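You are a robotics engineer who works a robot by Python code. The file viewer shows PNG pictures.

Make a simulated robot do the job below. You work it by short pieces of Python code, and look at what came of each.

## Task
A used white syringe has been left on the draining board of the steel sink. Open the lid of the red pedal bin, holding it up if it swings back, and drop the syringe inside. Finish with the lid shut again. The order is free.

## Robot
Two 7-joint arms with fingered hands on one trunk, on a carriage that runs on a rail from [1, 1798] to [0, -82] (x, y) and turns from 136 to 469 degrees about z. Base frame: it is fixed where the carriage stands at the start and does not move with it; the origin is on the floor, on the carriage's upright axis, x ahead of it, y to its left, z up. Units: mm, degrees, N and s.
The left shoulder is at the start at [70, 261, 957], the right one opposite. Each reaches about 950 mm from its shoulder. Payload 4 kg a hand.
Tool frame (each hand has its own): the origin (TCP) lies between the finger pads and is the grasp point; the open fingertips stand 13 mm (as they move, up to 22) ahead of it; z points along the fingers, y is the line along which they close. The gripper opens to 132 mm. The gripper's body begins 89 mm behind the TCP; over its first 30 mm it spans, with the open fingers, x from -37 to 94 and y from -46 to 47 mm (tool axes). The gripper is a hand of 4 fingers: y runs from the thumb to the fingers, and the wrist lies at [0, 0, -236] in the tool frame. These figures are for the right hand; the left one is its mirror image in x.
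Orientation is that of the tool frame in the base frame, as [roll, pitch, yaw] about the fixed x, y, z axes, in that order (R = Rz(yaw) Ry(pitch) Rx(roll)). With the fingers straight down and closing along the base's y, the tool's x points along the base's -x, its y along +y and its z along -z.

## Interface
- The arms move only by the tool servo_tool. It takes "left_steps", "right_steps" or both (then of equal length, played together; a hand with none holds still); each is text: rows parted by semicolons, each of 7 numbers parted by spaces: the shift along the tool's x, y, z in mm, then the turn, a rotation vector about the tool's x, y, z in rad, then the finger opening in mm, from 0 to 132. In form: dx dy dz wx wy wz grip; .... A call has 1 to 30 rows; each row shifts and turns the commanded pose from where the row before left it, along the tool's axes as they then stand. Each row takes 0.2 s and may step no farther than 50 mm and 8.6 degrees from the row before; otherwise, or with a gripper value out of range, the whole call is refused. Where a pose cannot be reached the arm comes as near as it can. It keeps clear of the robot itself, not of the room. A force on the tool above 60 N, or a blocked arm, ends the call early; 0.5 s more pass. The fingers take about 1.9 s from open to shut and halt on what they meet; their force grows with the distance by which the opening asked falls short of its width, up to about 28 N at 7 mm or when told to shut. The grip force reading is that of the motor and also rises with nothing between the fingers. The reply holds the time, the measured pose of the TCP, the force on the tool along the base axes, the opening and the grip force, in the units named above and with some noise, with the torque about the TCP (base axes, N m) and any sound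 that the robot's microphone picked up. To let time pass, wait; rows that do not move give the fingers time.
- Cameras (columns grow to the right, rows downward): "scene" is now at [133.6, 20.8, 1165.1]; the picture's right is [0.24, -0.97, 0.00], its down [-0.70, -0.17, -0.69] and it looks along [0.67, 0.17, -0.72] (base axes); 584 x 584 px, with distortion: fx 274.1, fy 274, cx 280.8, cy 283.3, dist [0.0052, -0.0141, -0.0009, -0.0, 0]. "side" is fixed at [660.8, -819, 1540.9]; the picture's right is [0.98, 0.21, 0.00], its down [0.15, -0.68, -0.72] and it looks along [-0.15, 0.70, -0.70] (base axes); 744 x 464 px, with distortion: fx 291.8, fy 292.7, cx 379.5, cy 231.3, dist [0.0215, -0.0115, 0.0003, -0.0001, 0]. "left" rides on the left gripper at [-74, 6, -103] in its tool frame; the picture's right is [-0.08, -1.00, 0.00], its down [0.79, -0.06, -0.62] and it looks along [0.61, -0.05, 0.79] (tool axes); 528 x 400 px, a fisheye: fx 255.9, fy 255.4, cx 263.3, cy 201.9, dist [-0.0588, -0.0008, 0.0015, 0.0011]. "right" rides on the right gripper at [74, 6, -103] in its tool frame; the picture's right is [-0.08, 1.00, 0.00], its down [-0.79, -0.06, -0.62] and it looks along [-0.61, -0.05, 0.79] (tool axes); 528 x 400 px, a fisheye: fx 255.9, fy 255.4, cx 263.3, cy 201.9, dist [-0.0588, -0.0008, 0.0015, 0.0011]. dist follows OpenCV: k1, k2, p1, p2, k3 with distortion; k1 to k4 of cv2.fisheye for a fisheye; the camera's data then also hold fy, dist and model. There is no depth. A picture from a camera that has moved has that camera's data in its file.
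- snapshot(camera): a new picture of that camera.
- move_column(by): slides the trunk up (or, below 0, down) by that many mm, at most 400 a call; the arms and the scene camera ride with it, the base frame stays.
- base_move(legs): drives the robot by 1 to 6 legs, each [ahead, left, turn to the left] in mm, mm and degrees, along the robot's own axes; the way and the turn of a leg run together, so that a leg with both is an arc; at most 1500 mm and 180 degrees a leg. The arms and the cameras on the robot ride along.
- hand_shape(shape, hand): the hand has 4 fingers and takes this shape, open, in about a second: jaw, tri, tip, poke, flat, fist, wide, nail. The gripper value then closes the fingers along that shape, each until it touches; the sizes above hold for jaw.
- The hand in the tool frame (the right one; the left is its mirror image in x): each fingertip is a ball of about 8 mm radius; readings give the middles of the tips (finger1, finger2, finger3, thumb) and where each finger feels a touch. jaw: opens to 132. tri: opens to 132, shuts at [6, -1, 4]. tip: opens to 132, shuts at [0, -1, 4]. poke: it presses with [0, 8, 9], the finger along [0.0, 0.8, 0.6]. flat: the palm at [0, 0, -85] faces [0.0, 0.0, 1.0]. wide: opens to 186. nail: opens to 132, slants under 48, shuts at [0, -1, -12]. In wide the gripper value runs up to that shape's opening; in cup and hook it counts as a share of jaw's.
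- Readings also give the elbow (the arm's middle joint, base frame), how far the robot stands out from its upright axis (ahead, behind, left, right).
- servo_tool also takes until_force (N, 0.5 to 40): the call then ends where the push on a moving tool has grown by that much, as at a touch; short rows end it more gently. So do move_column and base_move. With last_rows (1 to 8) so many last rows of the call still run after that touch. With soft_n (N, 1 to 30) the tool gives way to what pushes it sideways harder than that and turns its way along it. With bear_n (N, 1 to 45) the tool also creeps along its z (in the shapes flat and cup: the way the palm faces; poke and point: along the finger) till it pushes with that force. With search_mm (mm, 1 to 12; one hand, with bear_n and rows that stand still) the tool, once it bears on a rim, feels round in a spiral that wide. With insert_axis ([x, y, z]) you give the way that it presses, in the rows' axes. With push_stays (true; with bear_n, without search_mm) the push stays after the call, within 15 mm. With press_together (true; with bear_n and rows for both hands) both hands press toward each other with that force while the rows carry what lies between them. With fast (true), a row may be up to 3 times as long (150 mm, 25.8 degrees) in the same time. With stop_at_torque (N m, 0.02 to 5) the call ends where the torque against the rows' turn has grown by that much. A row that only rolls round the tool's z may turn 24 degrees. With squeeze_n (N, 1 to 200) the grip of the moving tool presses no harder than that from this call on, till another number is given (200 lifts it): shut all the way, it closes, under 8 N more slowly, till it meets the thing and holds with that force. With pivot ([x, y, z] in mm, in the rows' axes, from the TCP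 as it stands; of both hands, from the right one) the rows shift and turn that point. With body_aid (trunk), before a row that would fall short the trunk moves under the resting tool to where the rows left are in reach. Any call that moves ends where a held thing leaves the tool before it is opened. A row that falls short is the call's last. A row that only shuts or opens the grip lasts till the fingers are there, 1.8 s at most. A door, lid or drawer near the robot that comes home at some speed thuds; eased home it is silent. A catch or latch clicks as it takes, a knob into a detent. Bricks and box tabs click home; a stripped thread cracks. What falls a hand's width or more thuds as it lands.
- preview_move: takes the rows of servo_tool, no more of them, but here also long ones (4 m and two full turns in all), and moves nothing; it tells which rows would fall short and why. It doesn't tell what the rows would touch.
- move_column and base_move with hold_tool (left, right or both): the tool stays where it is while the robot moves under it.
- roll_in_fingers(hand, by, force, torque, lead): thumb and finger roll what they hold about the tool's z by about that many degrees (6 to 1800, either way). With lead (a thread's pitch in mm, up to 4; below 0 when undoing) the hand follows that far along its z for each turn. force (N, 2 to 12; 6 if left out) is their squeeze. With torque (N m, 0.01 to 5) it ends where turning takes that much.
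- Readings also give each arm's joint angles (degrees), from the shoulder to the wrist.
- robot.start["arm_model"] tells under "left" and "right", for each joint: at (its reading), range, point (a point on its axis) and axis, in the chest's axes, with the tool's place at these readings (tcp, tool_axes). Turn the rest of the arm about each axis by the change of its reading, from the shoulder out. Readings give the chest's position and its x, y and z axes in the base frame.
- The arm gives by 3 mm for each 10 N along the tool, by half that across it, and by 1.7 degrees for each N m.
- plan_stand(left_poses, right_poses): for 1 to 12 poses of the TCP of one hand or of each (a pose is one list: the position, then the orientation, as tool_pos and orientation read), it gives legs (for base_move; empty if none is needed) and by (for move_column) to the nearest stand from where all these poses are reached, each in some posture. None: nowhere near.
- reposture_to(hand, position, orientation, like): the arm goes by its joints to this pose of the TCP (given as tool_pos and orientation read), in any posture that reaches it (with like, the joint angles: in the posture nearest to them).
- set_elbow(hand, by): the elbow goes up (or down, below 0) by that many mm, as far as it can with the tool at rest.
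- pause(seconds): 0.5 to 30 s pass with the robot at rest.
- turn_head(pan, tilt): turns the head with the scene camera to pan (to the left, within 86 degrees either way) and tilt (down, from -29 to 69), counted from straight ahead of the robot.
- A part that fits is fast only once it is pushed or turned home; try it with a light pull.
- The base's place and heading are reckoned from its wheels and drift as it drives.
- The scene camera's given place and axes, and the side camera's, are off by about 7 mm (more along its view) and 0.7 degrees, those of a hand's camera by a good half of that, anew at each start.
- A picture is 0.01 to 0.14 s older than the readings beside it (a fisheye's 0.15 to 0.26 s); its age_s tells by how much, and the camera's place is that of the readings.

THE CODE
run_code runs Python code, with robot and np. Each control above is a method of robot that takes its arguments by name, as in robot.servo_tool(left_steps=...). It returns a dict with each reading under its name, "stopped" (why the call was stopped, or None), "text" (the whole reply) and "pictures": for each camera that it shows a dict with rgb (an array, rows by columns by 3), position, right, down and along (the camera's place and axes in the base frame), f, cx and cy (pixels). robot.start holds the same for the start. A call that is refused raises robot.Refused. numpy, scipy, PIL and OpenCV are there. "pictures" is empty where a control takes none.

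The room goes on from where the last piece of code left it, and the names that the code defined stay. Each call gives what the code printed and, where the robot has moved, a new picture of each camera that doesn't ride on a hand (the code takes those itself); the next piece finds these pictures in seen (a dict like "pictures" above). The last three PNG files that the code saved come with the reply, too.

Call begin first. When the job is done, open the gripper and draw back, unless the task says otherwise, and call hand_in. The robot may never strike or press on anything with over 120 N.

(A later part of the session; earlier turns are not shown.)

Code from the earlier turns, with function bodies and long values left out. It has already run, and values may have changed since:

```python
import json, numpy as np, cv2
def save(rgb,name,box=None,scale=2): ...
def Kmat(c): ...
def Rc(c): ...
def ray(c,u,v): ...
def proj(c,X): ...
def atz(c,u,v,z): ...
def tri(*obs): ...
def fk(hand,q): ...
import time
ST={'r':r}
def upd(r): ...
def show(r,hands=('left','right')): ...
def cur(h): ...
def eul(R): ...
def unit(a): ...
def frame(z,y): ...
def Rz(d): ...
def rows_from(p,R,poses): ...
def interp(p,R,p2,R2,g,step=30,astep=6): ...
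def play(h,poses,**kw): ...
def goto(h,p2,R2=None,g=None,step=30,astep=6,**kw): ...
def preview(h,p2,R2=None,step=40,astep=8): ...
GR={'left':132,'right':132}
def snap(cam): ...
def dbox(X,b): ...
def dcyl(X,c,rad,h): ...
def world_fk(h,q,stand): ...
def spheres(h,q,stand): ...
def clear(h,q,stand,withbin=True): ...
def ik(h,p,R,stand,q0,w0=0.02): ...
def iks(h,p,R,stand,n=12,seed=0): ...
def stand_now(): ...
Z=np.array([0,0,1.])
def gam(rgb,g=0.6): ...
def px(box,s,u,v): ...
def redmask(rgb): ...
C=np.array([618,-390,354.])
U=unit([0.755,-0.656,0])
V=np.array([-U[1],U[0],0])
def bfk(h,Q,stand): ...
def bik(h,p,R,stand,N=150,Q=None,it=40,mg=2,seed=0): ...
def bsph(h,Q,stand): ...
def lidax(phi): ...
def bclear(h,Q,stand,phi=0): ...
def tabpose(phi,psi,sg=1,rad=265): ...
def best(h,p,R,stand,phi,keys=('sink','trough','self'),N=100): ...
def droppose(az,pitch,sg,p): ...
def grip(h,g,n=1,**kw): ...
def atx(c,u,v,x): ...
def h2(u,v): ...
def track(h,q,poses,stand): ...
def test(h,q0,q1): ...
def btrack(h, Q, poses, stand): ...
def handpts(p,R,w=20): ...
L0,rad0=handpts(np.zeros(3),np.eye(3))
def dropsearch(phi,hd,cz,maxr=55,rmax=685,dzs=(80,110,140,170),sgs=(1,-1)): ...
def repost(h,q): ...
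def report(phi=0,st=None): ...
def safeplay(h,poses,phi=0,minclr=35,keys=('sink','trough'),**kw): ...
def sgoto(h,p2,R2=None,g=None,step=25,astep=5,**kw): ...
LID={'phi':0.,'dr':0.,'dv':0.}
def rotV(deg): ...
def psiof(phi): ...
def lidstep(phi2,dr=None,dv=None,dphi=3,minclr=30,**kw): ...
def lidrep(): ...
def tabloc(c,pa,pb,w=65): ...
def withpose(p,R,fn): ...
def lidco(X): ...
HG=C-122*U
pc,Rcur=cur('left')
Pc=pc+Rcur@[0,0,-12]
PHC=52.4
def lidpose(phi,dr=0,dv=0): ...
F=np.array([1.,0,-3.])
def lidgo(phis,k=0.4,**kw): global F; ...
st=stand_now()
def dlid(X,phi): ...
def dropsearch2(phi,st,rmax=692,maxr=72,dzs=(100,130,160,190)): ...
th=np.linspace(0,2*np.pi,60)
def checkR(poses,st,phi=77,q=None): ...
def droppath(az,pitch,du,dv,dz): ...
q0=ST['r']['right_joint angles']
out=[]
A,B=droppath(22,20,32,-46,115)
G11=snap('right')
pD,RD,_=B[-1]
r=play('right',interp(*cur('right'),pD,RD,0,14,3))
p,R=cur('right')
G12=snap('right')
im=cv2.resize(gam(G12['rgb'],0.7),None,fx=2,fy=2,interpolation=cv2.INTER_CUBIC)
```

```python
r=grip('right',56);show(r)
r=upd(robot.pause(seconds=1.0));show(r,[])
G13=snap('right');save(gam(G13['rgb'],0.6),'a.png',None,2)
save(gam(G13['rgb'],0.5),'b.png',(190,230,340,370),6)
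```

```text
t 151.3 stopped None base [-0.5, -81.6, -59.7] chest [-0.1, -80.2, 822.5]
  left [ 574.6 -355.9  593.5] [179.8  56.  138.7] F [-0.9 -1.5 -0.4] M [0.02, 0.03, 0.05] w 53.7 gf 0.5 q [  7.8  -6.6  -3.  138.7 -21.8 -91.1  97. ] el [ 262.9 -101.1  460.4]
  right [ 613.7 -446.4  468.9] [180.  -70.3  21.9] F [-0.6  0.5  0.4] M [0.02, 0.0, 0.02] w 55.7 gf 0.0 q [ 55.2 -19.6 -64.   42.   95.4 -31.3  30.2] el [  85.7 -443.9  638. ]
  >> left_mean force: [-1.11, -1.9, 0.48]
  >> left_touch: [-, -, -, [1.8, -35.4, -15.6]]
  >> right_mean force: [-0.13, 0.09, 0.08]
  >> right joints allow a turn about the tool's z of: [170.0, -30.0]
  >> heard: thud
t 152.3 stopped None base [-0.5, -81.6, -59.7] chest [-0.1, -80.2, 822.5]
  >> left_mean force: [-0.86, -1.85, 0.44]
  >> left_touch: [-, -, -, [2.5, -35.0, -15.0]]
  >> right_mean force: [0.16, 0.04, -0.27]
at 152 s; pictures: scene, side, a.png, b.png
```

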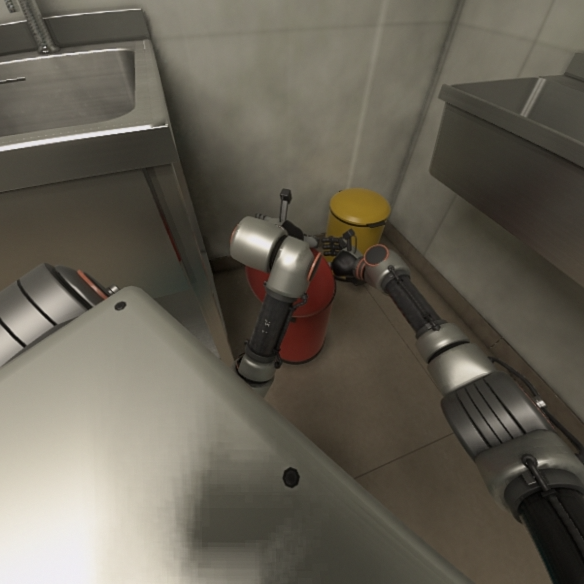

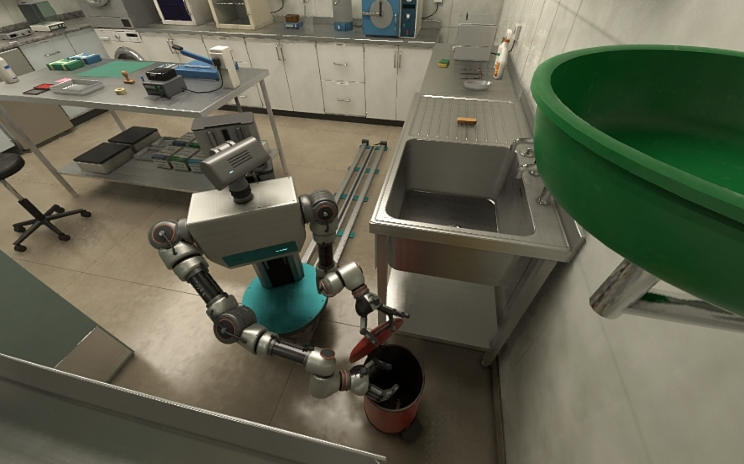

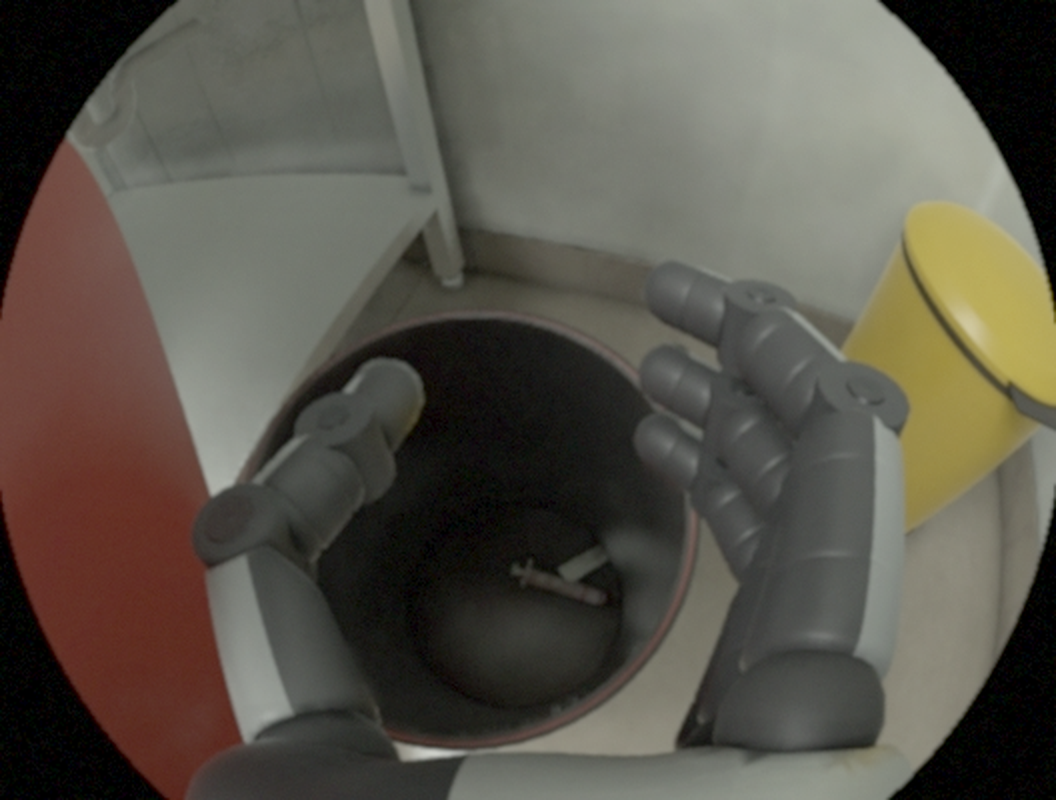

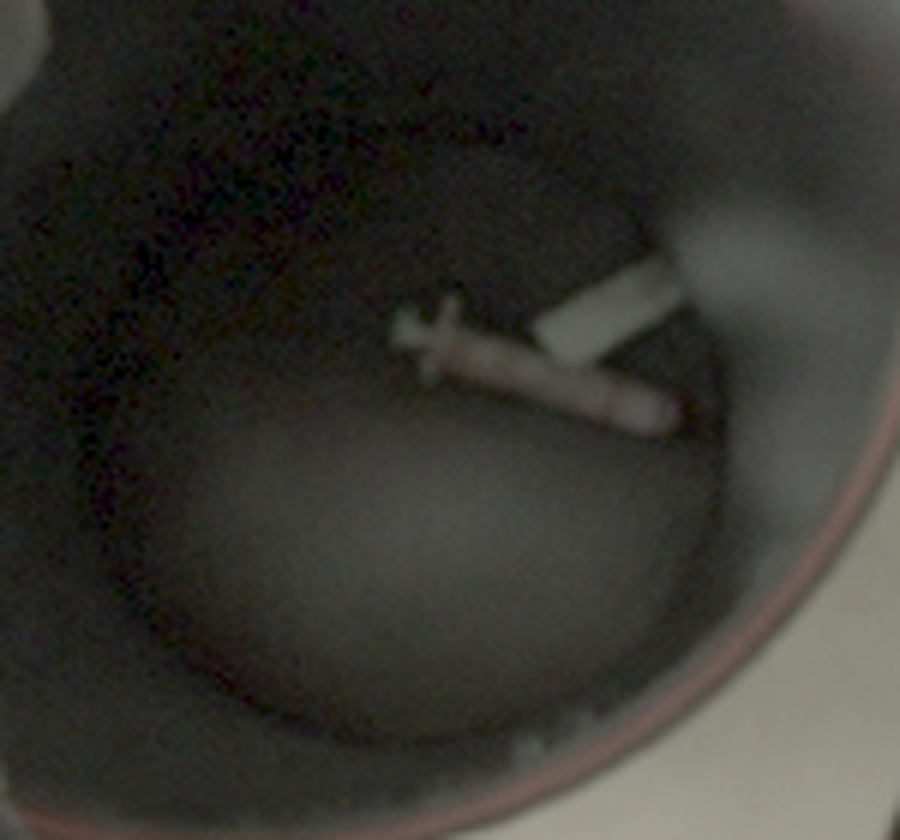

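```python
r=grip('right',20)
pM,RM,_=A[-1]
r=play('right',interp(*cur('right'),pM,RM,20,16,3));show(r,['right'])
pS,RS=droppose(5,25,-1,[360,-560,520])
r=sgoto('right',pS,RS,g=20,phi=77);r=grip('right',132);show(r);report(77)
save(gam(snap('right')['rgb'],0.7),'a.png',None,2)
L9=snap('left');save(gam(L9['rgb'],0.6),'b.png',(160,130,360,260),6)
```

```text
t 156.3 stopped None base [-0.5, -81.6, -59.7] chest [0.7, -80.1, 822.0]
  right [ 526.1 -555.7  492. ] [179.5 -64.8   7.5] F [-0.1  0.4  0.4] M [0.04, -0.01, 0.0] w 20.3 gf 0.1 q [ 52.8   2.6 -73.   74.4  52.8 -27.3  87.1] el [ -24.2 -528.8  601.9]
  >> left_touch: [-, -, -, [1.9, -34.9, -15.4]]
  >> right joints allow a turn about the tool's z of: [110.0, -360.0]
  plan right [ True] [ 41.6  26.7 -66.7 109.5  41.  -35.7  98.7] clr 93 margin 29
t 160.0 stopped None base [-0.5, -81.6, -59.7] chest [0.6, -80.1, 821.6]
  left [ 574.7 -355.9  593.5] [179.8  56.  138.7] F [-0.7 -2.   0.1] M [0.03, -0.02, 0.02] w 53.7 gf 1.1 q [  8.   -6.5  -3.  138.7 -21.8 -91.3  97. ] el [ 266.  -102.1  457.6]
  right [ 359.5 -559.2  522.4] [-179.7  -65.2    5.1] F [1.  0.  0.3] M [-0.01, -0.01, 0.0] w 131.6 gf 0.1 q [ 41.4  26.8 -65.9 109.8  42.  -36.3  97.8] el [-191.3 -549.5  569.2]
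  >> left_mean force: [-1.17, -1.64, 0.54]
  >> left_touch: [-, -, -, [1.9, -35.0, -15.4]]
  >> right_mean force: [-0.11, 0.2, -0.11]
  >> right joints allow a turn about the tool's z of: [110.0, -360.0]
  clr left {'sink': 56, 'lid': 37, 'self': 112} [  8.   -6.5  -3.  138.7 -21.8 -91.3  97. ]
  clr right {'trough': 90, 'self': 182} [ 41.4  26.8 -65.9 109.8  42.  -36.3  97.8]
at 160 s; pictures: scene, side, a.png, b.png
```

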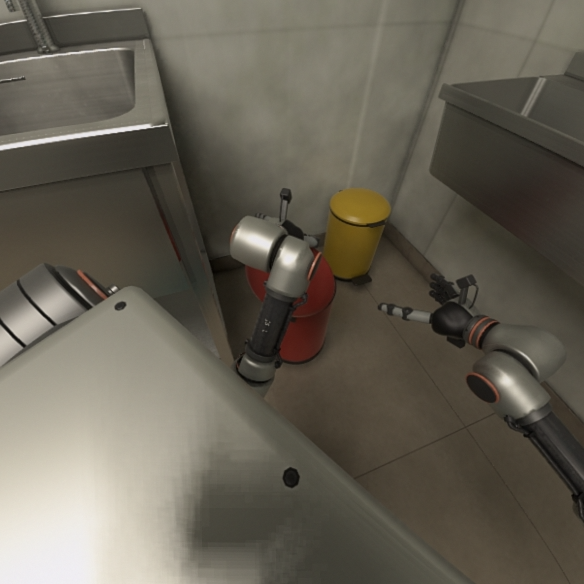

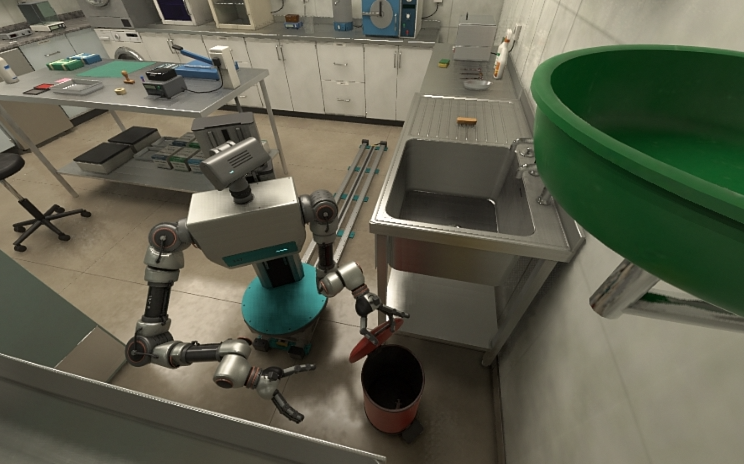

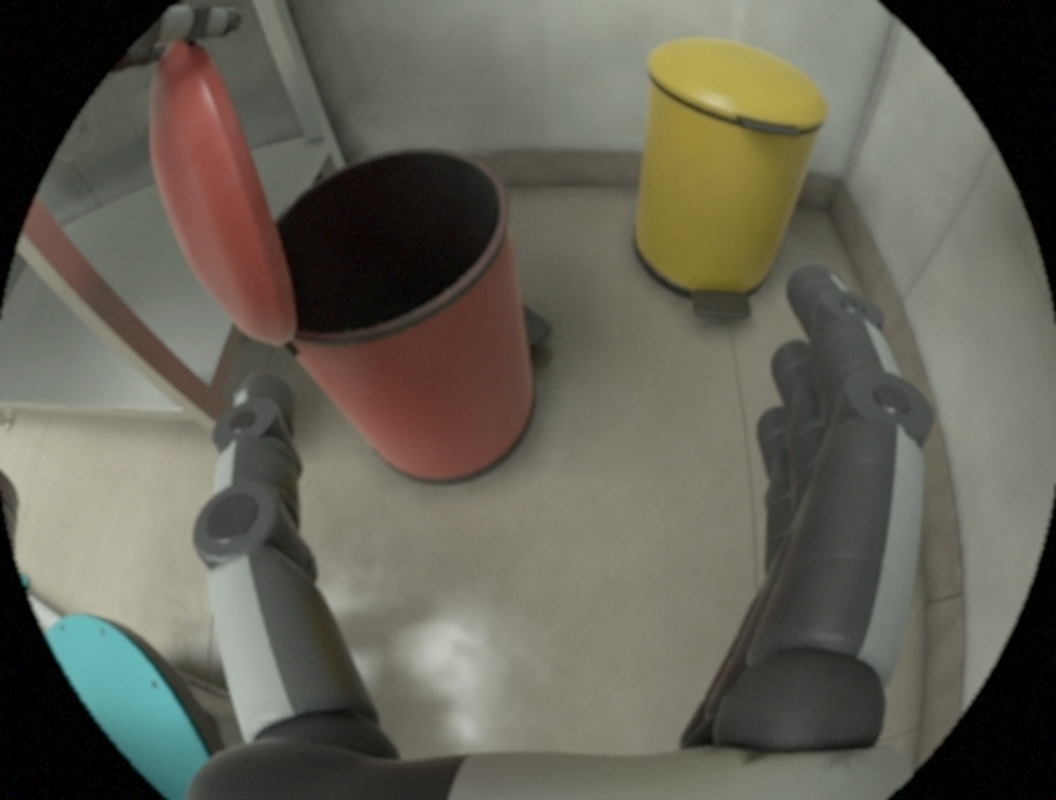

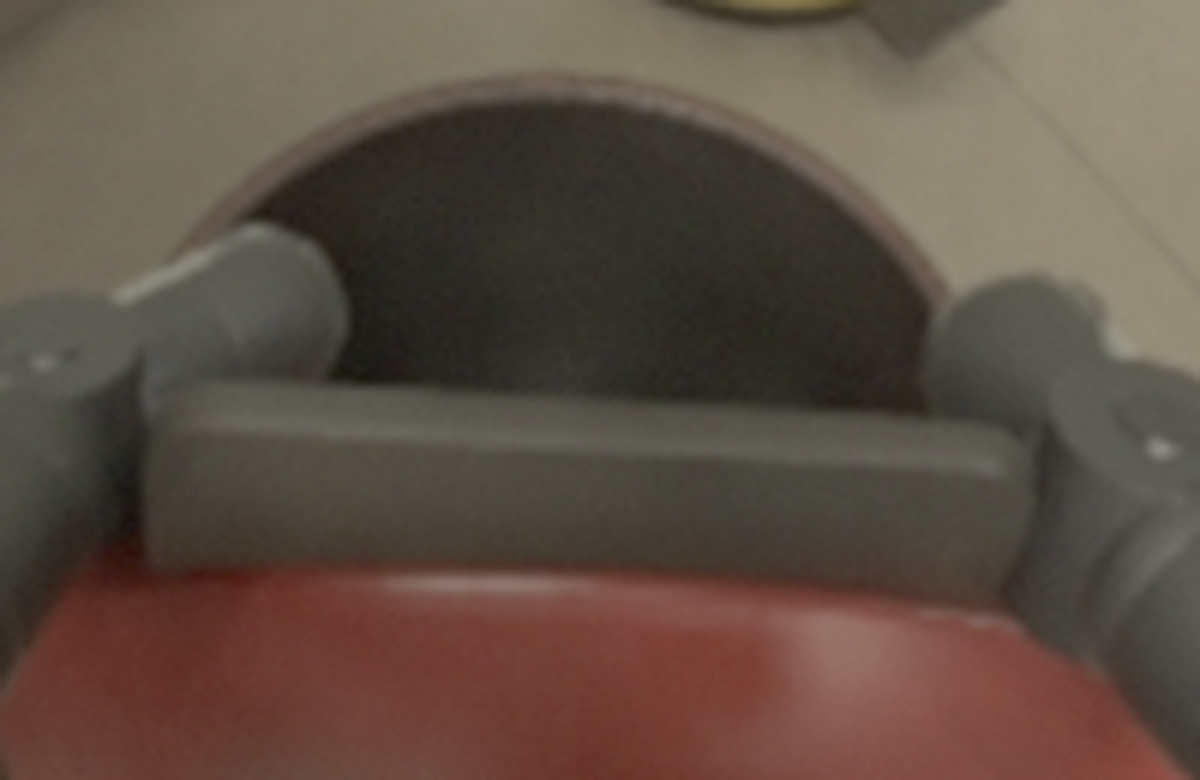

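```python
st=stand_now()
T,ok=btrack('left',[ST['r']['left_joint angles']],[lidpose(f,LID['dr'],LID['dv']) for f in np.linspace(77,0,27)],st)
print(ok,T[0,-1],bclear('left',T[0],st)['sink'].round())
print(lidco(lidpose(0,LID['dr'],LID['dv'])[0]),eul(lidpose(0)[1]),LID)
lidgo([72,66,55],dphi=2)
save(gam(snap('left')['rgb'],0.6),'a.png',(160,130,360,260),6)
```

```text
[ True] [ 39.4   4.4   5.4  57.3  -3.2 -81.5 101.7] [55. 59. 65. 74. 84. 88. 83. 80. 77. 74. 72. 68. 64. 60. 57. 54. 51. 48. 46. 44. 41. 40. 38. 37. 36. 35. 34.]
[138.6  -3.5 339.3] [179.9461691520404, 15.744035628204218, 138.92159097264695] {'phi': 77, 'dr': np.float64(0.12196488045799009), 'dv': np.float64(-2.065739748075936)}
phi 72 t 161.3 None F radial,normal,side [-0.3 -0.2  1.5] poserr [-0.1  1.8 -0.7] w 53.6 0.5 [None, [2.8, 41.0, -14.1], None, None] Rw 131.6
   q [ 12.4  -6.1  -1.2 134.4 -20.1 -94.5  96.7] sink [65.3] []
phi 66 t 162.3 stopped in row 3 (left hand): the held thing left the tool; the commanded pose is now the measured one F radial,normal,side [-0.6 -0.6 -0.5] poserr [-0.9 15.4  0.1] w 55.7 0.0 [None, None, None, [2.2, -33.0, -12.5]] Rw 131.6
   q [ 14.3  -5.9  -0.1 131.8 -19.1 -95.6  96.4] sink [72.7] []
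halt
at 162 s; pictures: scene, side, a.png
```

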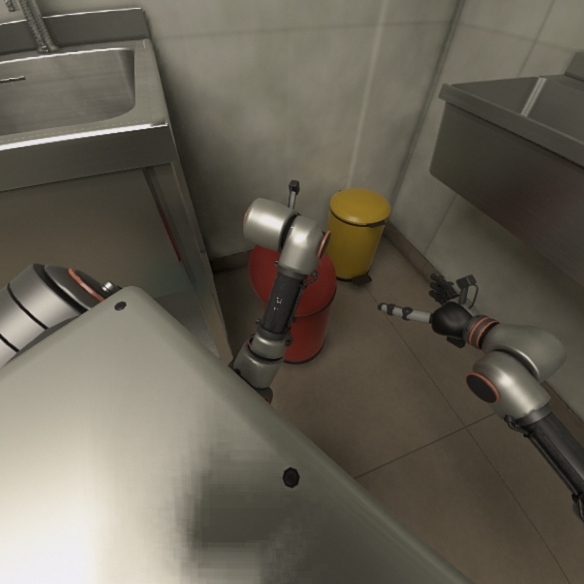

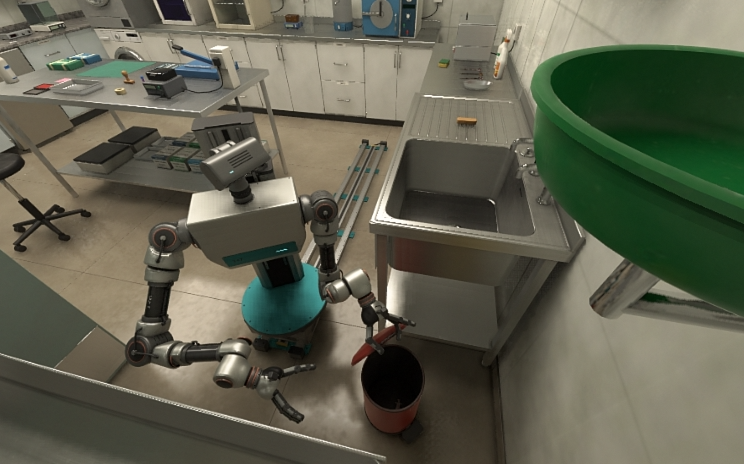

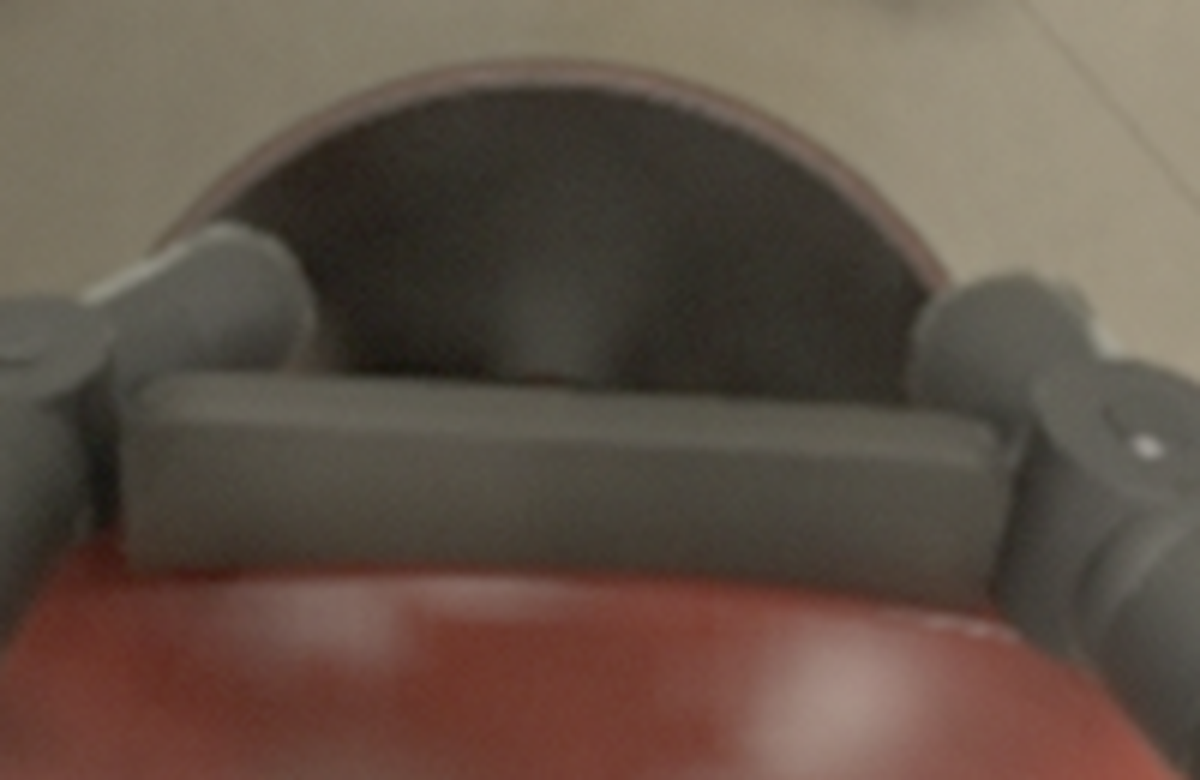

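```python
LID['phi']=69.4
KLOW={'k':0.44,'roll':0.}
def lidpose(phi,dr=0,dv=0):
    k=0.7 if phi>PHC else KLOW['k']
    R=rotV(k*(phi-PHC))@Rcur@Rz(KLOW['roll']*np.clip((PHC-phi)/PHC,0,1));a,n=lidax(phi)
    return HG+rotV(phi-PHC)@(Pc-HG)+dr*a+dv*V-R@[0,0,-12],R
for k in (0.25,0.35,0.44,0.55):
  for roll in (0,-4):
    KLOW.update(k=k,roll=roll)
    T,ok=btrack('left',[ST['r']['left_joint angles']],[lidpose(f,LID['dr'],LID['dv']) for f in np.linspace(69.4,0,24)],st)
    print(k,roll,ok,T[0,-1],bclear('left',T[0],st)['sink'].min().round())
KLOW.update(k=0.44,roll=0)
p,R=cur('left');pe=lidpose(69.4,LID['dr'],LID['dv'])[0];a,n=lidax(69.4);print(np.array([(p-pe)@a,(p-pe)@n,(p-pe)@V]))
```

```text
0.25 0 [ True] [ 32.4   2.8   6.1  66.8  -6.3 -74.2 102.1] 39.0
0.25 -4 [ True] [ 32.7   2.1   7.4  66.6  -7.3 -74.  105.3] 43.0
0.35 0 [ True] [ 36.    3.5   6.1  62.3  -4.9 -78.3 101.7] 36.0
0.35 -4 [ True] [ 36.2   2.8   7.3  62.   -5.9 -78.2 104.9] 40.0
0.44 0 [ True] [ 39.4   4.2   5.9  57.3  -3.7 -81.5 101.4] 36.0
0.44 -4 [ True] [ 39.7   3.6   7.1  57.   -4.7 -81.3 104.8] 39.0
0.55 0 [ True] [ 44.2   5.1   5.3  49.6  -2.1 -84.3 101.3] 39.0
0.55 -4 [ True] [ 44.4   4.6   6.5  49.4  -3.1 -84.1 104.7] 42.0
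[-0.9  0.4  0.1]
at 162 s; pictures: none, as the robot has not moved
```

```python
KLOW.update(k=0.44,roll=-2);GR['left']=51
def phinow():
    p,R=cur('left');X=p+R@[0,0,-12]-HG;X0=Pc-HG
    return PHC+np.degrees(np.arctan2(X[2],X@U)-np.arctan2(X0[2],X0@U))
def lower(phis,dphi):
    global F
    for f in phis:
        for attempt in range(4):
            F=lidstep(f,dr=LID['dr']+np.clip(0.4*min(F[0]+1.0,0)+0.2*max(F[0]-1.5,0),-1.0,1.0),dv=LID['dv']+np.clip(0.3*F[2],-1.2,1.2),dphi=dphi,minclr=25)
            if not ST['r']['stopped']: break
            LID['phi']=phinow();print('   now at',LID['phi'])
            if 'held thing' not in ST['r']['stopped']: return
        if abs(F).max()>5: print('halt');return
lower([60,48],1.5)
save(gam(snap('left')['rgb'],0.6),'a.png',(160,130,360,260),6)
if not ST['r']['stopped'] and abs(F).max()<5 and ST['r'].get('left_touch'):
    lower([35],2)
save(gam(snap('left')['rgb'],0.6),'b.png',(160,130,360,260),6)
```

```text
phi 60 t 164.8 None F radial,normal,side [ 1.2 -0.3 -1.7] poserr [-1.9  0.2 -1.5] w 51.2 0.9 [None, [2.0, 39.4, -14.4], None, [1.9, -32.6, -14.5]] Rw 131.6
   q [ 20.4  -4.7   3.  122.5 -16.1 -98.3  96.2] sink [91.1] []
phi 48 t 167.5 None F radial,normal,side [ 1.1 -0.5  0.1] poserr [-1.2  1.5 -1. ] w 51.2 0.7 [None, [2.5, 41.1, -14.0], None, [2.4, -32.1, -15.6]] Rw 131.6
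   q [ 26.2  -2.6   5.2 109.8 -12.7 -98.9  97.3] sink [78.] []
phi 35 t 170.0 None F radial,normal,side [ 1.8 -1.1  1. ] poserr [-2.4 -0.5 -1.8] w 51.6 1.5 [None, [0.7, 41.2, -14.5], None, [2.2, -32.1, -15.4]] Rw 131.6
   q [ 30.3  -1.1   6.8  96.1 -10.5 -95.   98.4] sink [63.9] []
at 170 s; pictures: scene, side, a.png, b.png
```

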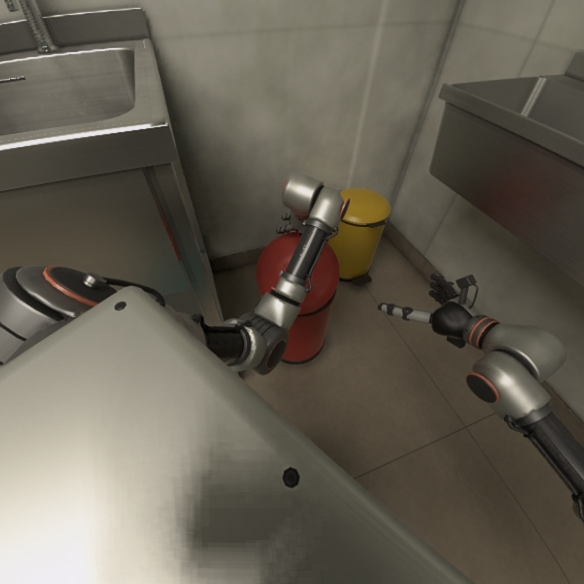

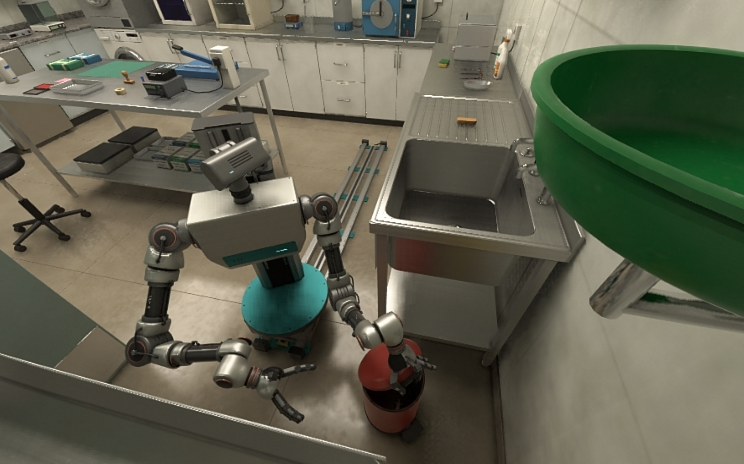

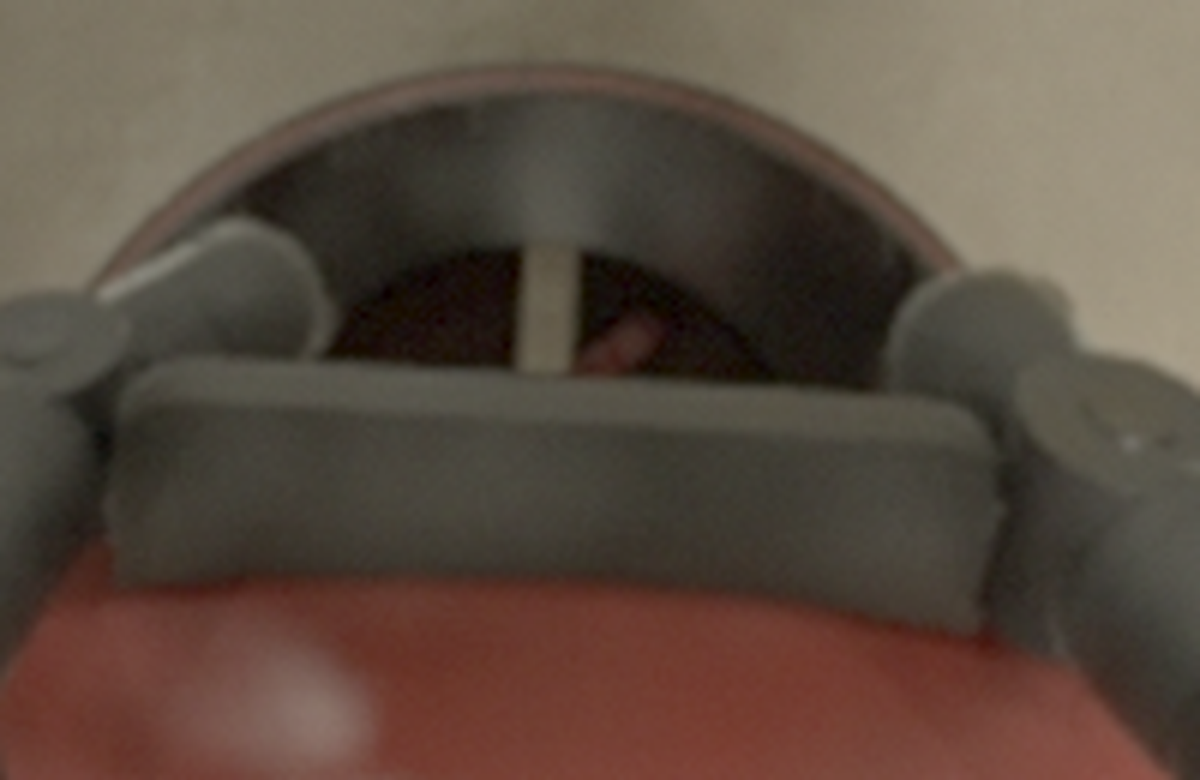

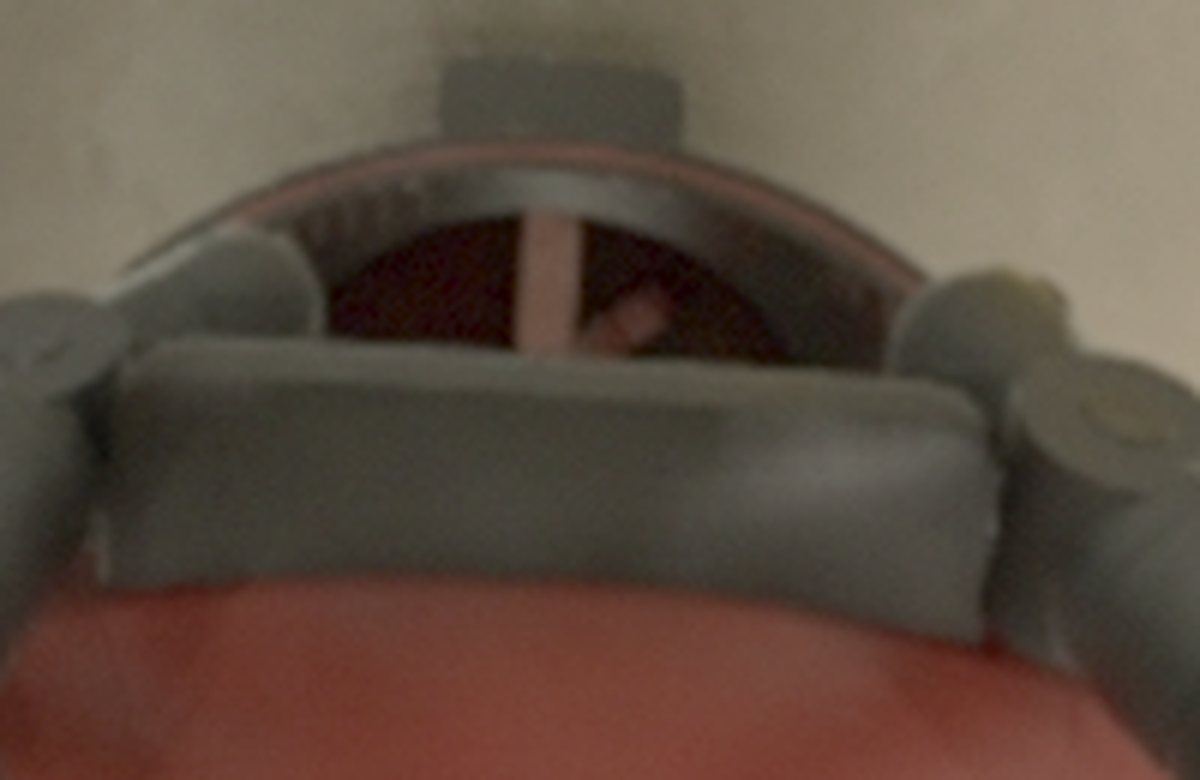

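```python
lower([22,11],2)
if not ST['r']['stopped'] and abs(F).max()<5: lower([4],1.2)
print(ST['r']['left_fingertips'],LID)
save(gam(snap('left')['rgb'],0.6),'a.png',(140,130,380,280),5)
save(gam(snap('right')['rgb'],0.7),'b.png',(90,10,310,250),4)
```

```text
phi 22 t 172.3 None F radial,normal,side [ 2.  -0.7  0.2] poserr [-1.1 -0.6 -0.8] w 51.2 1.6 [None, [0.6, 41.2, -14.1], None, [2.0, -32.0, -15.7]] Rw 131.6
   q [ 33.7   0.9   7.2  82.2  -7.8 -90.3 100.3] sink [50.4] []
phi 11 t 174.6 None F radial,normal,side [ 2.3 -0.6  1.8] poserr [-1.2 -0.8 -1. ] w 51.4 1.9 [None, [1.0, 40.8, -14.4], [30.0, 78.1, -25.6], [2.0, -32.1, -15.4]] Rw 131.6
   q [ 37.    2.2   7.4  69.4  -6.2 -86.1 101.2] sink [44.1] []
phi 4 t 176.5 None F radial,normal,side [ 3.1 -0.2  1.3] poserr [-0.6  0.2 -0.4] w 51.3 1.6 [None, [-0.5, 40.2, -12.8], [29.3, 75.4, -26.8], [1.1, -33.1, -15.8]] Rw 131.6
   q [ 38.9   3.    7.1  61.2  -5.5 -83.  101.9] sink [41.6] []
[[-22.3, 94.6, -4.6], [-0.4, 32.7, 5.2], [22.8, 97.1, -8.3], [0.5, -35.9, 3.7]] {'phi': 4, 'dr': np.float64(0.3012618778600842), 'dv': np.float64(-1.9688852287391891)}
at 177 s; pictures: scene, side, a.png, b.png
```

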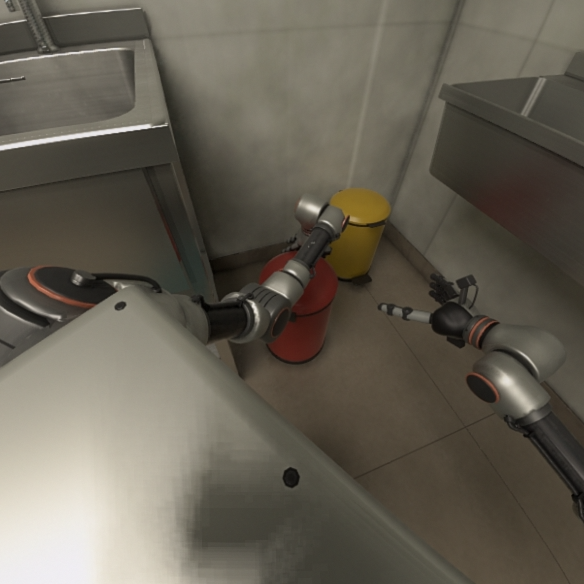

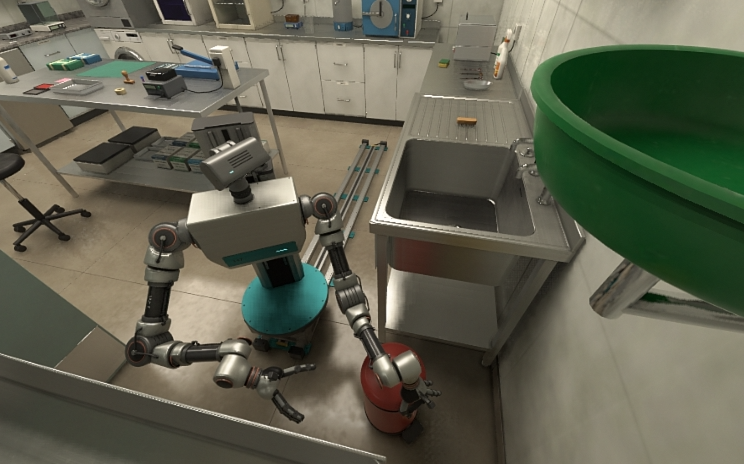

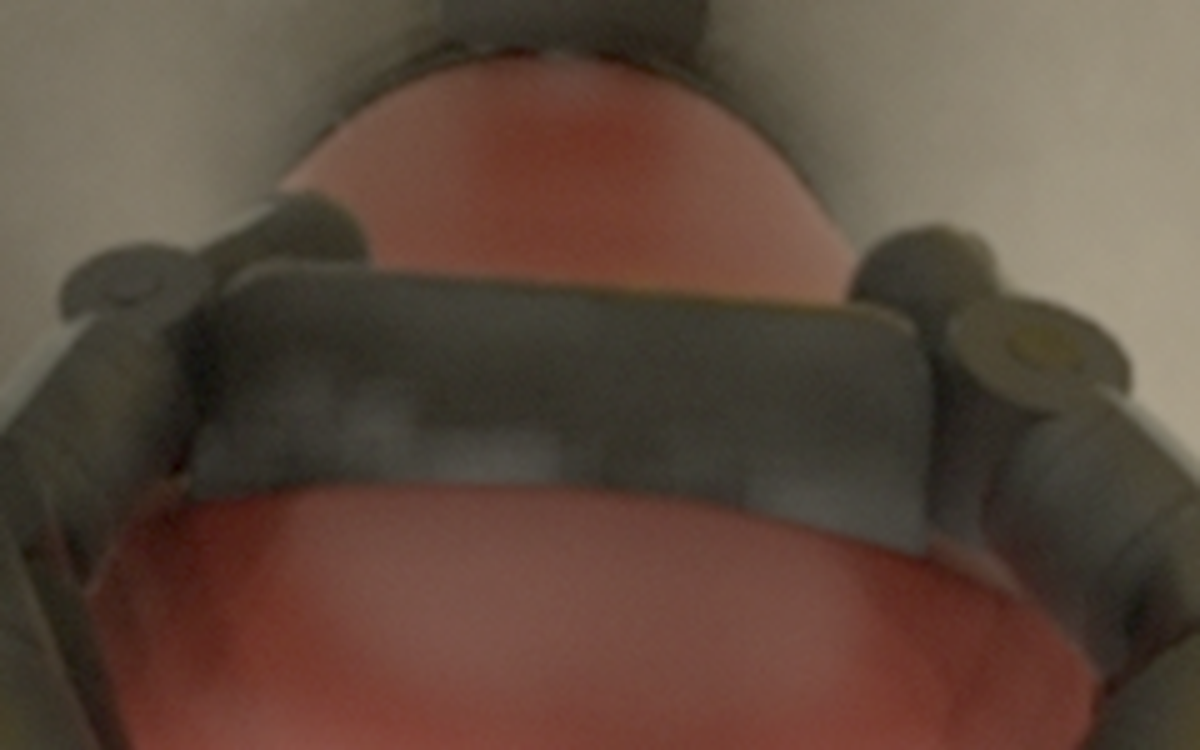

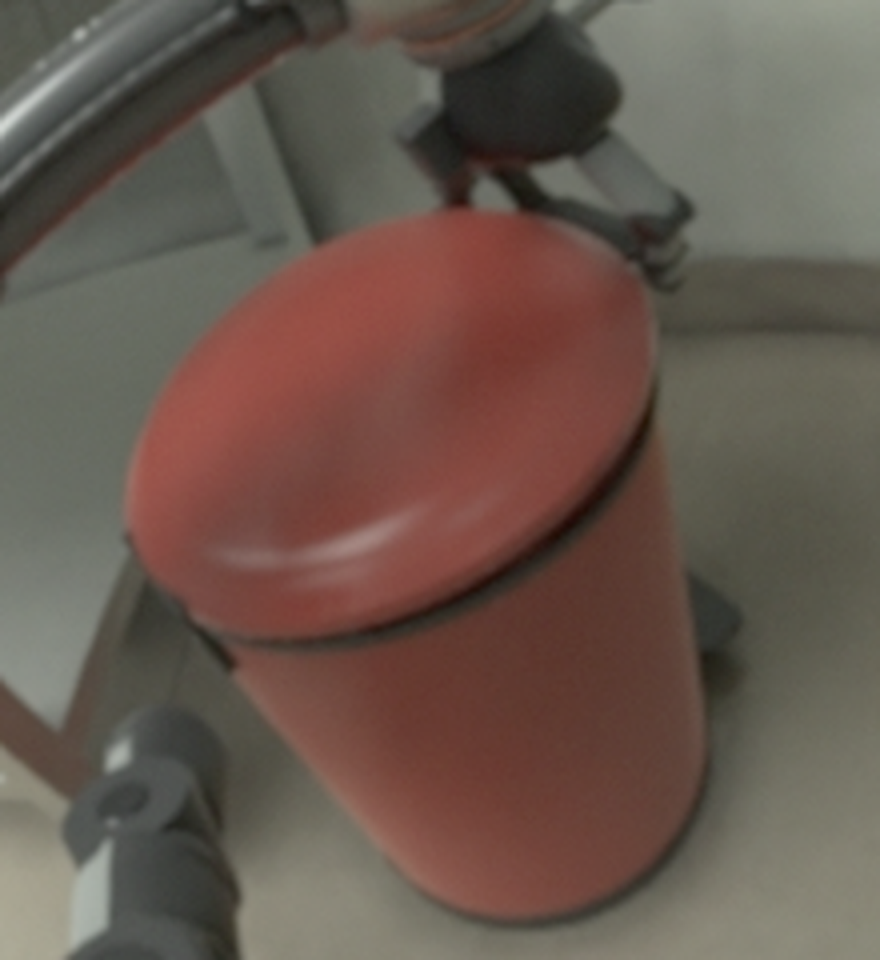

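```python
F=lidstep(2.5,dr=LID['dr']+2.0,dv=LID['dv']+0.6,dphi=0.75,minclr=25)
F=lidstep(-1.0,dphi=0.5,minclr=25)
show(ST['r'],['left']);print(ST['r']['left_fingertips'])
save(gam(snap('left')['rgb'],0.6),'a.png',(140,130,380,280),5)
save(gam(snap('right')['rgb'],0.7),'b.png',(90,10,310,250),4)
```

```text
phi 2.5 t 177.8 None F radial,normal,side [-0.2  0.1 -0.6] poserr [-0.9 -0.6 -2.7] w 51.2 0.8 [None, [1.2, 39.8, -12.7], None, [1.0, -33.7, -16.0]] Rw 131.6
   q [ 39.5   3.1   7.1  59.1  -5.3 -81.9 102.4] sink [41.8] []
phi -1.0 t 180.1 None F radial,normal,side [ 1.5  5.  -0.1] poserr [-0.9  2.1 -2. ] w 51.0 0.8 [None, [1.3, 38.9, -15.0], [28.5, 74.9, -30.2], [0.8, -33.2, -15.6]] Rw 131.6
   q [ 40.8   3.6   6.6  54.4  -4.9 -80.3 102.6] sink [41.3] []
t 180.1 stopped None base [-0.5, -81.6, -59.7] chest [0.3, -79.9, 821.8]
  left [ 720.3 -485.3  336.8] [179.9  15.4 140.5] F [ 1.  -0.7  5.2] M [0.31, 0.0, -0.14] w 51.0 gf 0.8 q [ 40.8   3.6   6.6  54.4  -4.9 -80.3 102.6] el [ 417.2 -221.4  561.6]
  >> left_mean force: [1.13, -1.11, 4.95]
  >> left_touch: [-, [1.3, 38.9, -15.0], [28.5, 74.9, -30.2], [0.8, -33.2, -15.6]]
  >> right_mean force: [0.09, 0.2, -0.21]
  >> left joints allow a turn about the tool's z of: [320.0, -80.0]
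[[-22.5, 96.9, -6.8], [-0.2, 33.3, 4.9], [22.8, 98.7, -9.0], [0.5, -35.9, 3.7]]
at 180 s; pictures: scene, side, a.png, b.png
```

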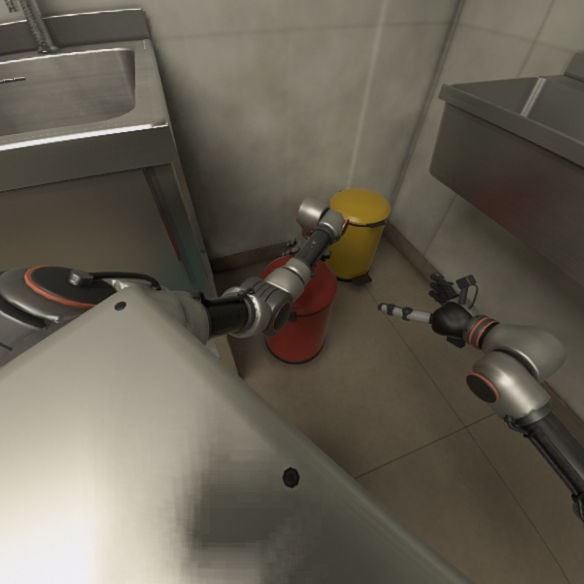

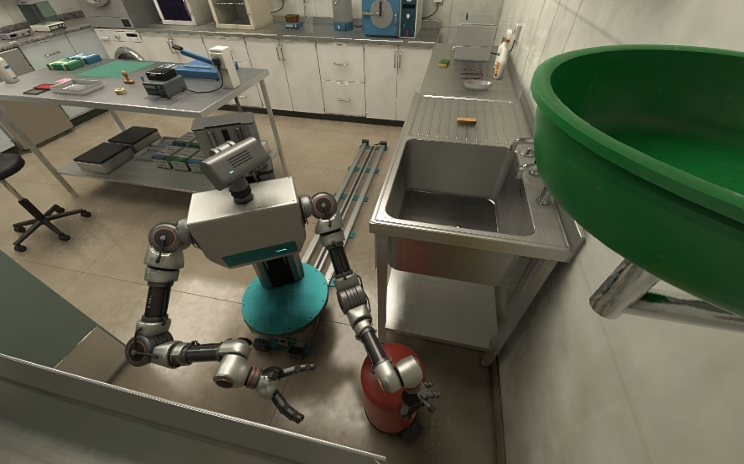

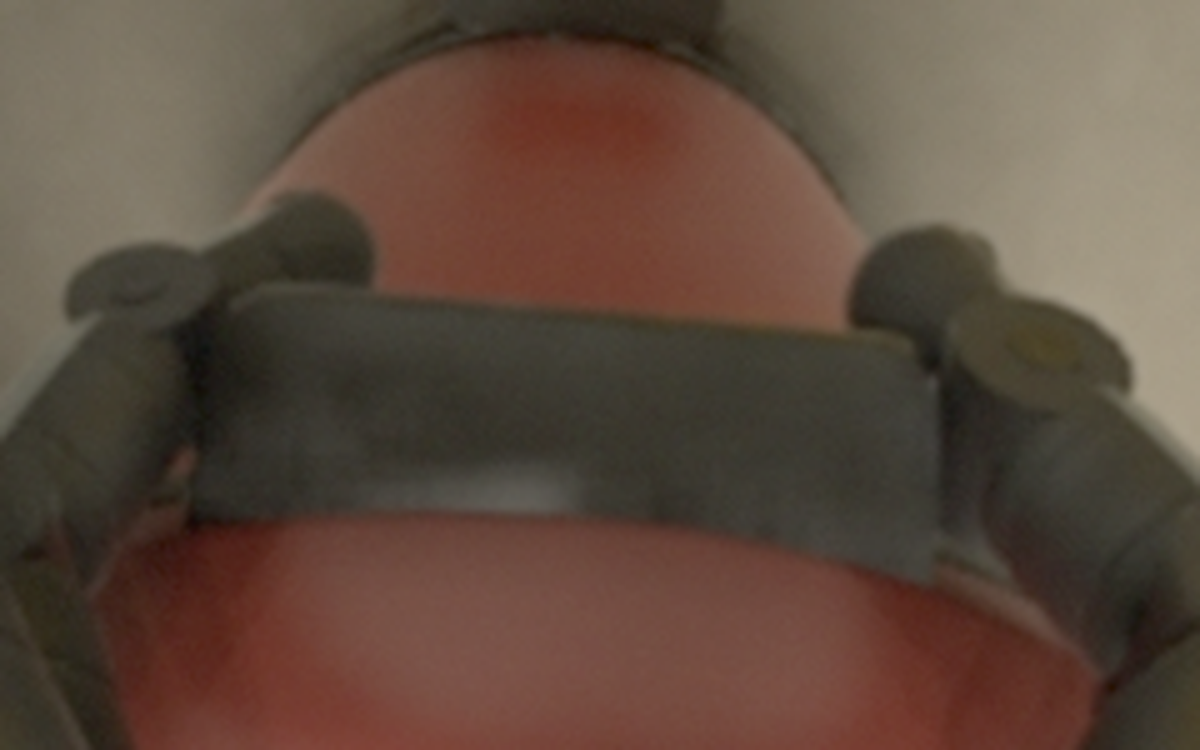

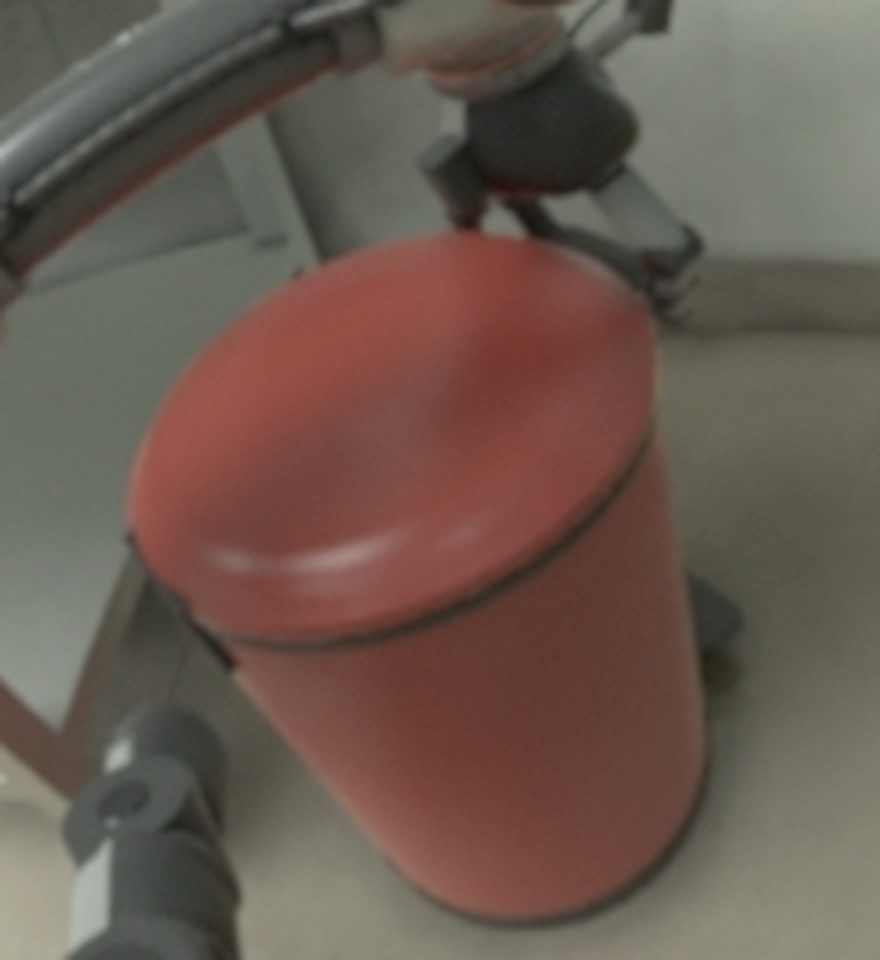

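```python
GR['left']=96
r=upd(robot.servo_tool(left_steps='0 0 -2 0 0 0 60;0 0 0 0 0 0 96;0 0 0 0 0 0 96'));show(r,['left']);print(r['left_fingertips'])
p,R=cur('left')
if r['left_grip_width']>88:
    r=sgoto('left',p+[0,0,45]+2*U,R,g=96,step=8,minclr=25);show(r,['left'])
    r=sgoto('left',[626,-442,560],tabpose(0,49,1)[1],g=132,step=20,minclr=25);show(r,['left']);report()
time.sleep(0.3)
L10=snap('left');save(gam(L10['rgb'],0.7),'a.png',None,2)
G14=snap('right');save(gam(G14['rgb'],0.7),'b.png',(90,10,310,250),4)
```

```text
t 182.0 stopped None base [-0.5, -81.6, -59.7] chest [0.7, -80.0, 821.9]
  left [ 720.8 -485.6  336.5] [-179.4   15.5  140.9] F [-0.1  0.3  0.2] M [0.03, -0.02, -0.04] w 96.2 gf 0.1 q [ 40.4   3.5   7.   55.2  -4.8 -80.5 102.6] el [ 415.4 -221.3  557.4]
  >> left_mean force: [0.06, 0.08, 0.15]
  >> left_touch: [-, -, [28.6, 78.2, -30.5], -]
  >> right_mean force: [-0.22, -0.32, -0.27]
  >> left joints allow a turn about the tool's z of: [320.0, -80.0]
[[-22.7, 102.1, -12.5], [-0.1, 55.6, 6.2], [22.7, 103.2, -13.1], [-0.1, -56.8, 3.4]]
  plan left [ True] [ 41.6   3.3   7.7  61.1  -5.4 -87.4 101.7] clr 41 margin 26
t 183.7 stopped None base [-0.5, -81.6, -59.7] chest [0.8, -80.1, 822.3]
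  left [ 722.2 -486.   381.7] [-179.4   15.5  140.9] F [ 0.2 -0.3 -0.5] M [-0.02, -0.03, 0.02] w 96.2 gf 0.0 q [ 41.5   3.6   6.5  61.1  -4.5 -87.4 102.4] el [ 420.9 -226.6  563.9]
  >> left joints allow a turn about the tool's z of: [320.0, -80.0]
  plan left [ True] [ 19.9  -5.5   0.  117.6 -18.9 -89.4 100. ] clr 43 margin 17
t 186.3 stopped None base [-0.5, -81.6, -59.7] chest [0.8, -80.1, 821.6]
  left [ 625.1 -440.3  560.4] [179.7  48.7 138.6] F [-0.1 -0.7 -0.2] M [0.03, -0.02, 0.01] w 132.0 gf 0.0 q [ 20.2  -5.6  -0.2 117.5 -18.8 -89.8  99.8] el [ 309.9 -160.2  484.2]
  >> left joints allow a turn about the tool's z of: [360.0, -10.0]
  clr left {'sink': 103, 'bin': 196, 'lid': 181, 'self': 100} [ 20.2  -5.6  -0.2 117.5 -18.8 -89.8  99.8]
  clr right {'trough': 90, 'self': 182} [ 41.4  26.8 -65.9 109.8  42.  -36.2  97.8]
at 186 s; pictures: scene, side, a.png, b.png
```

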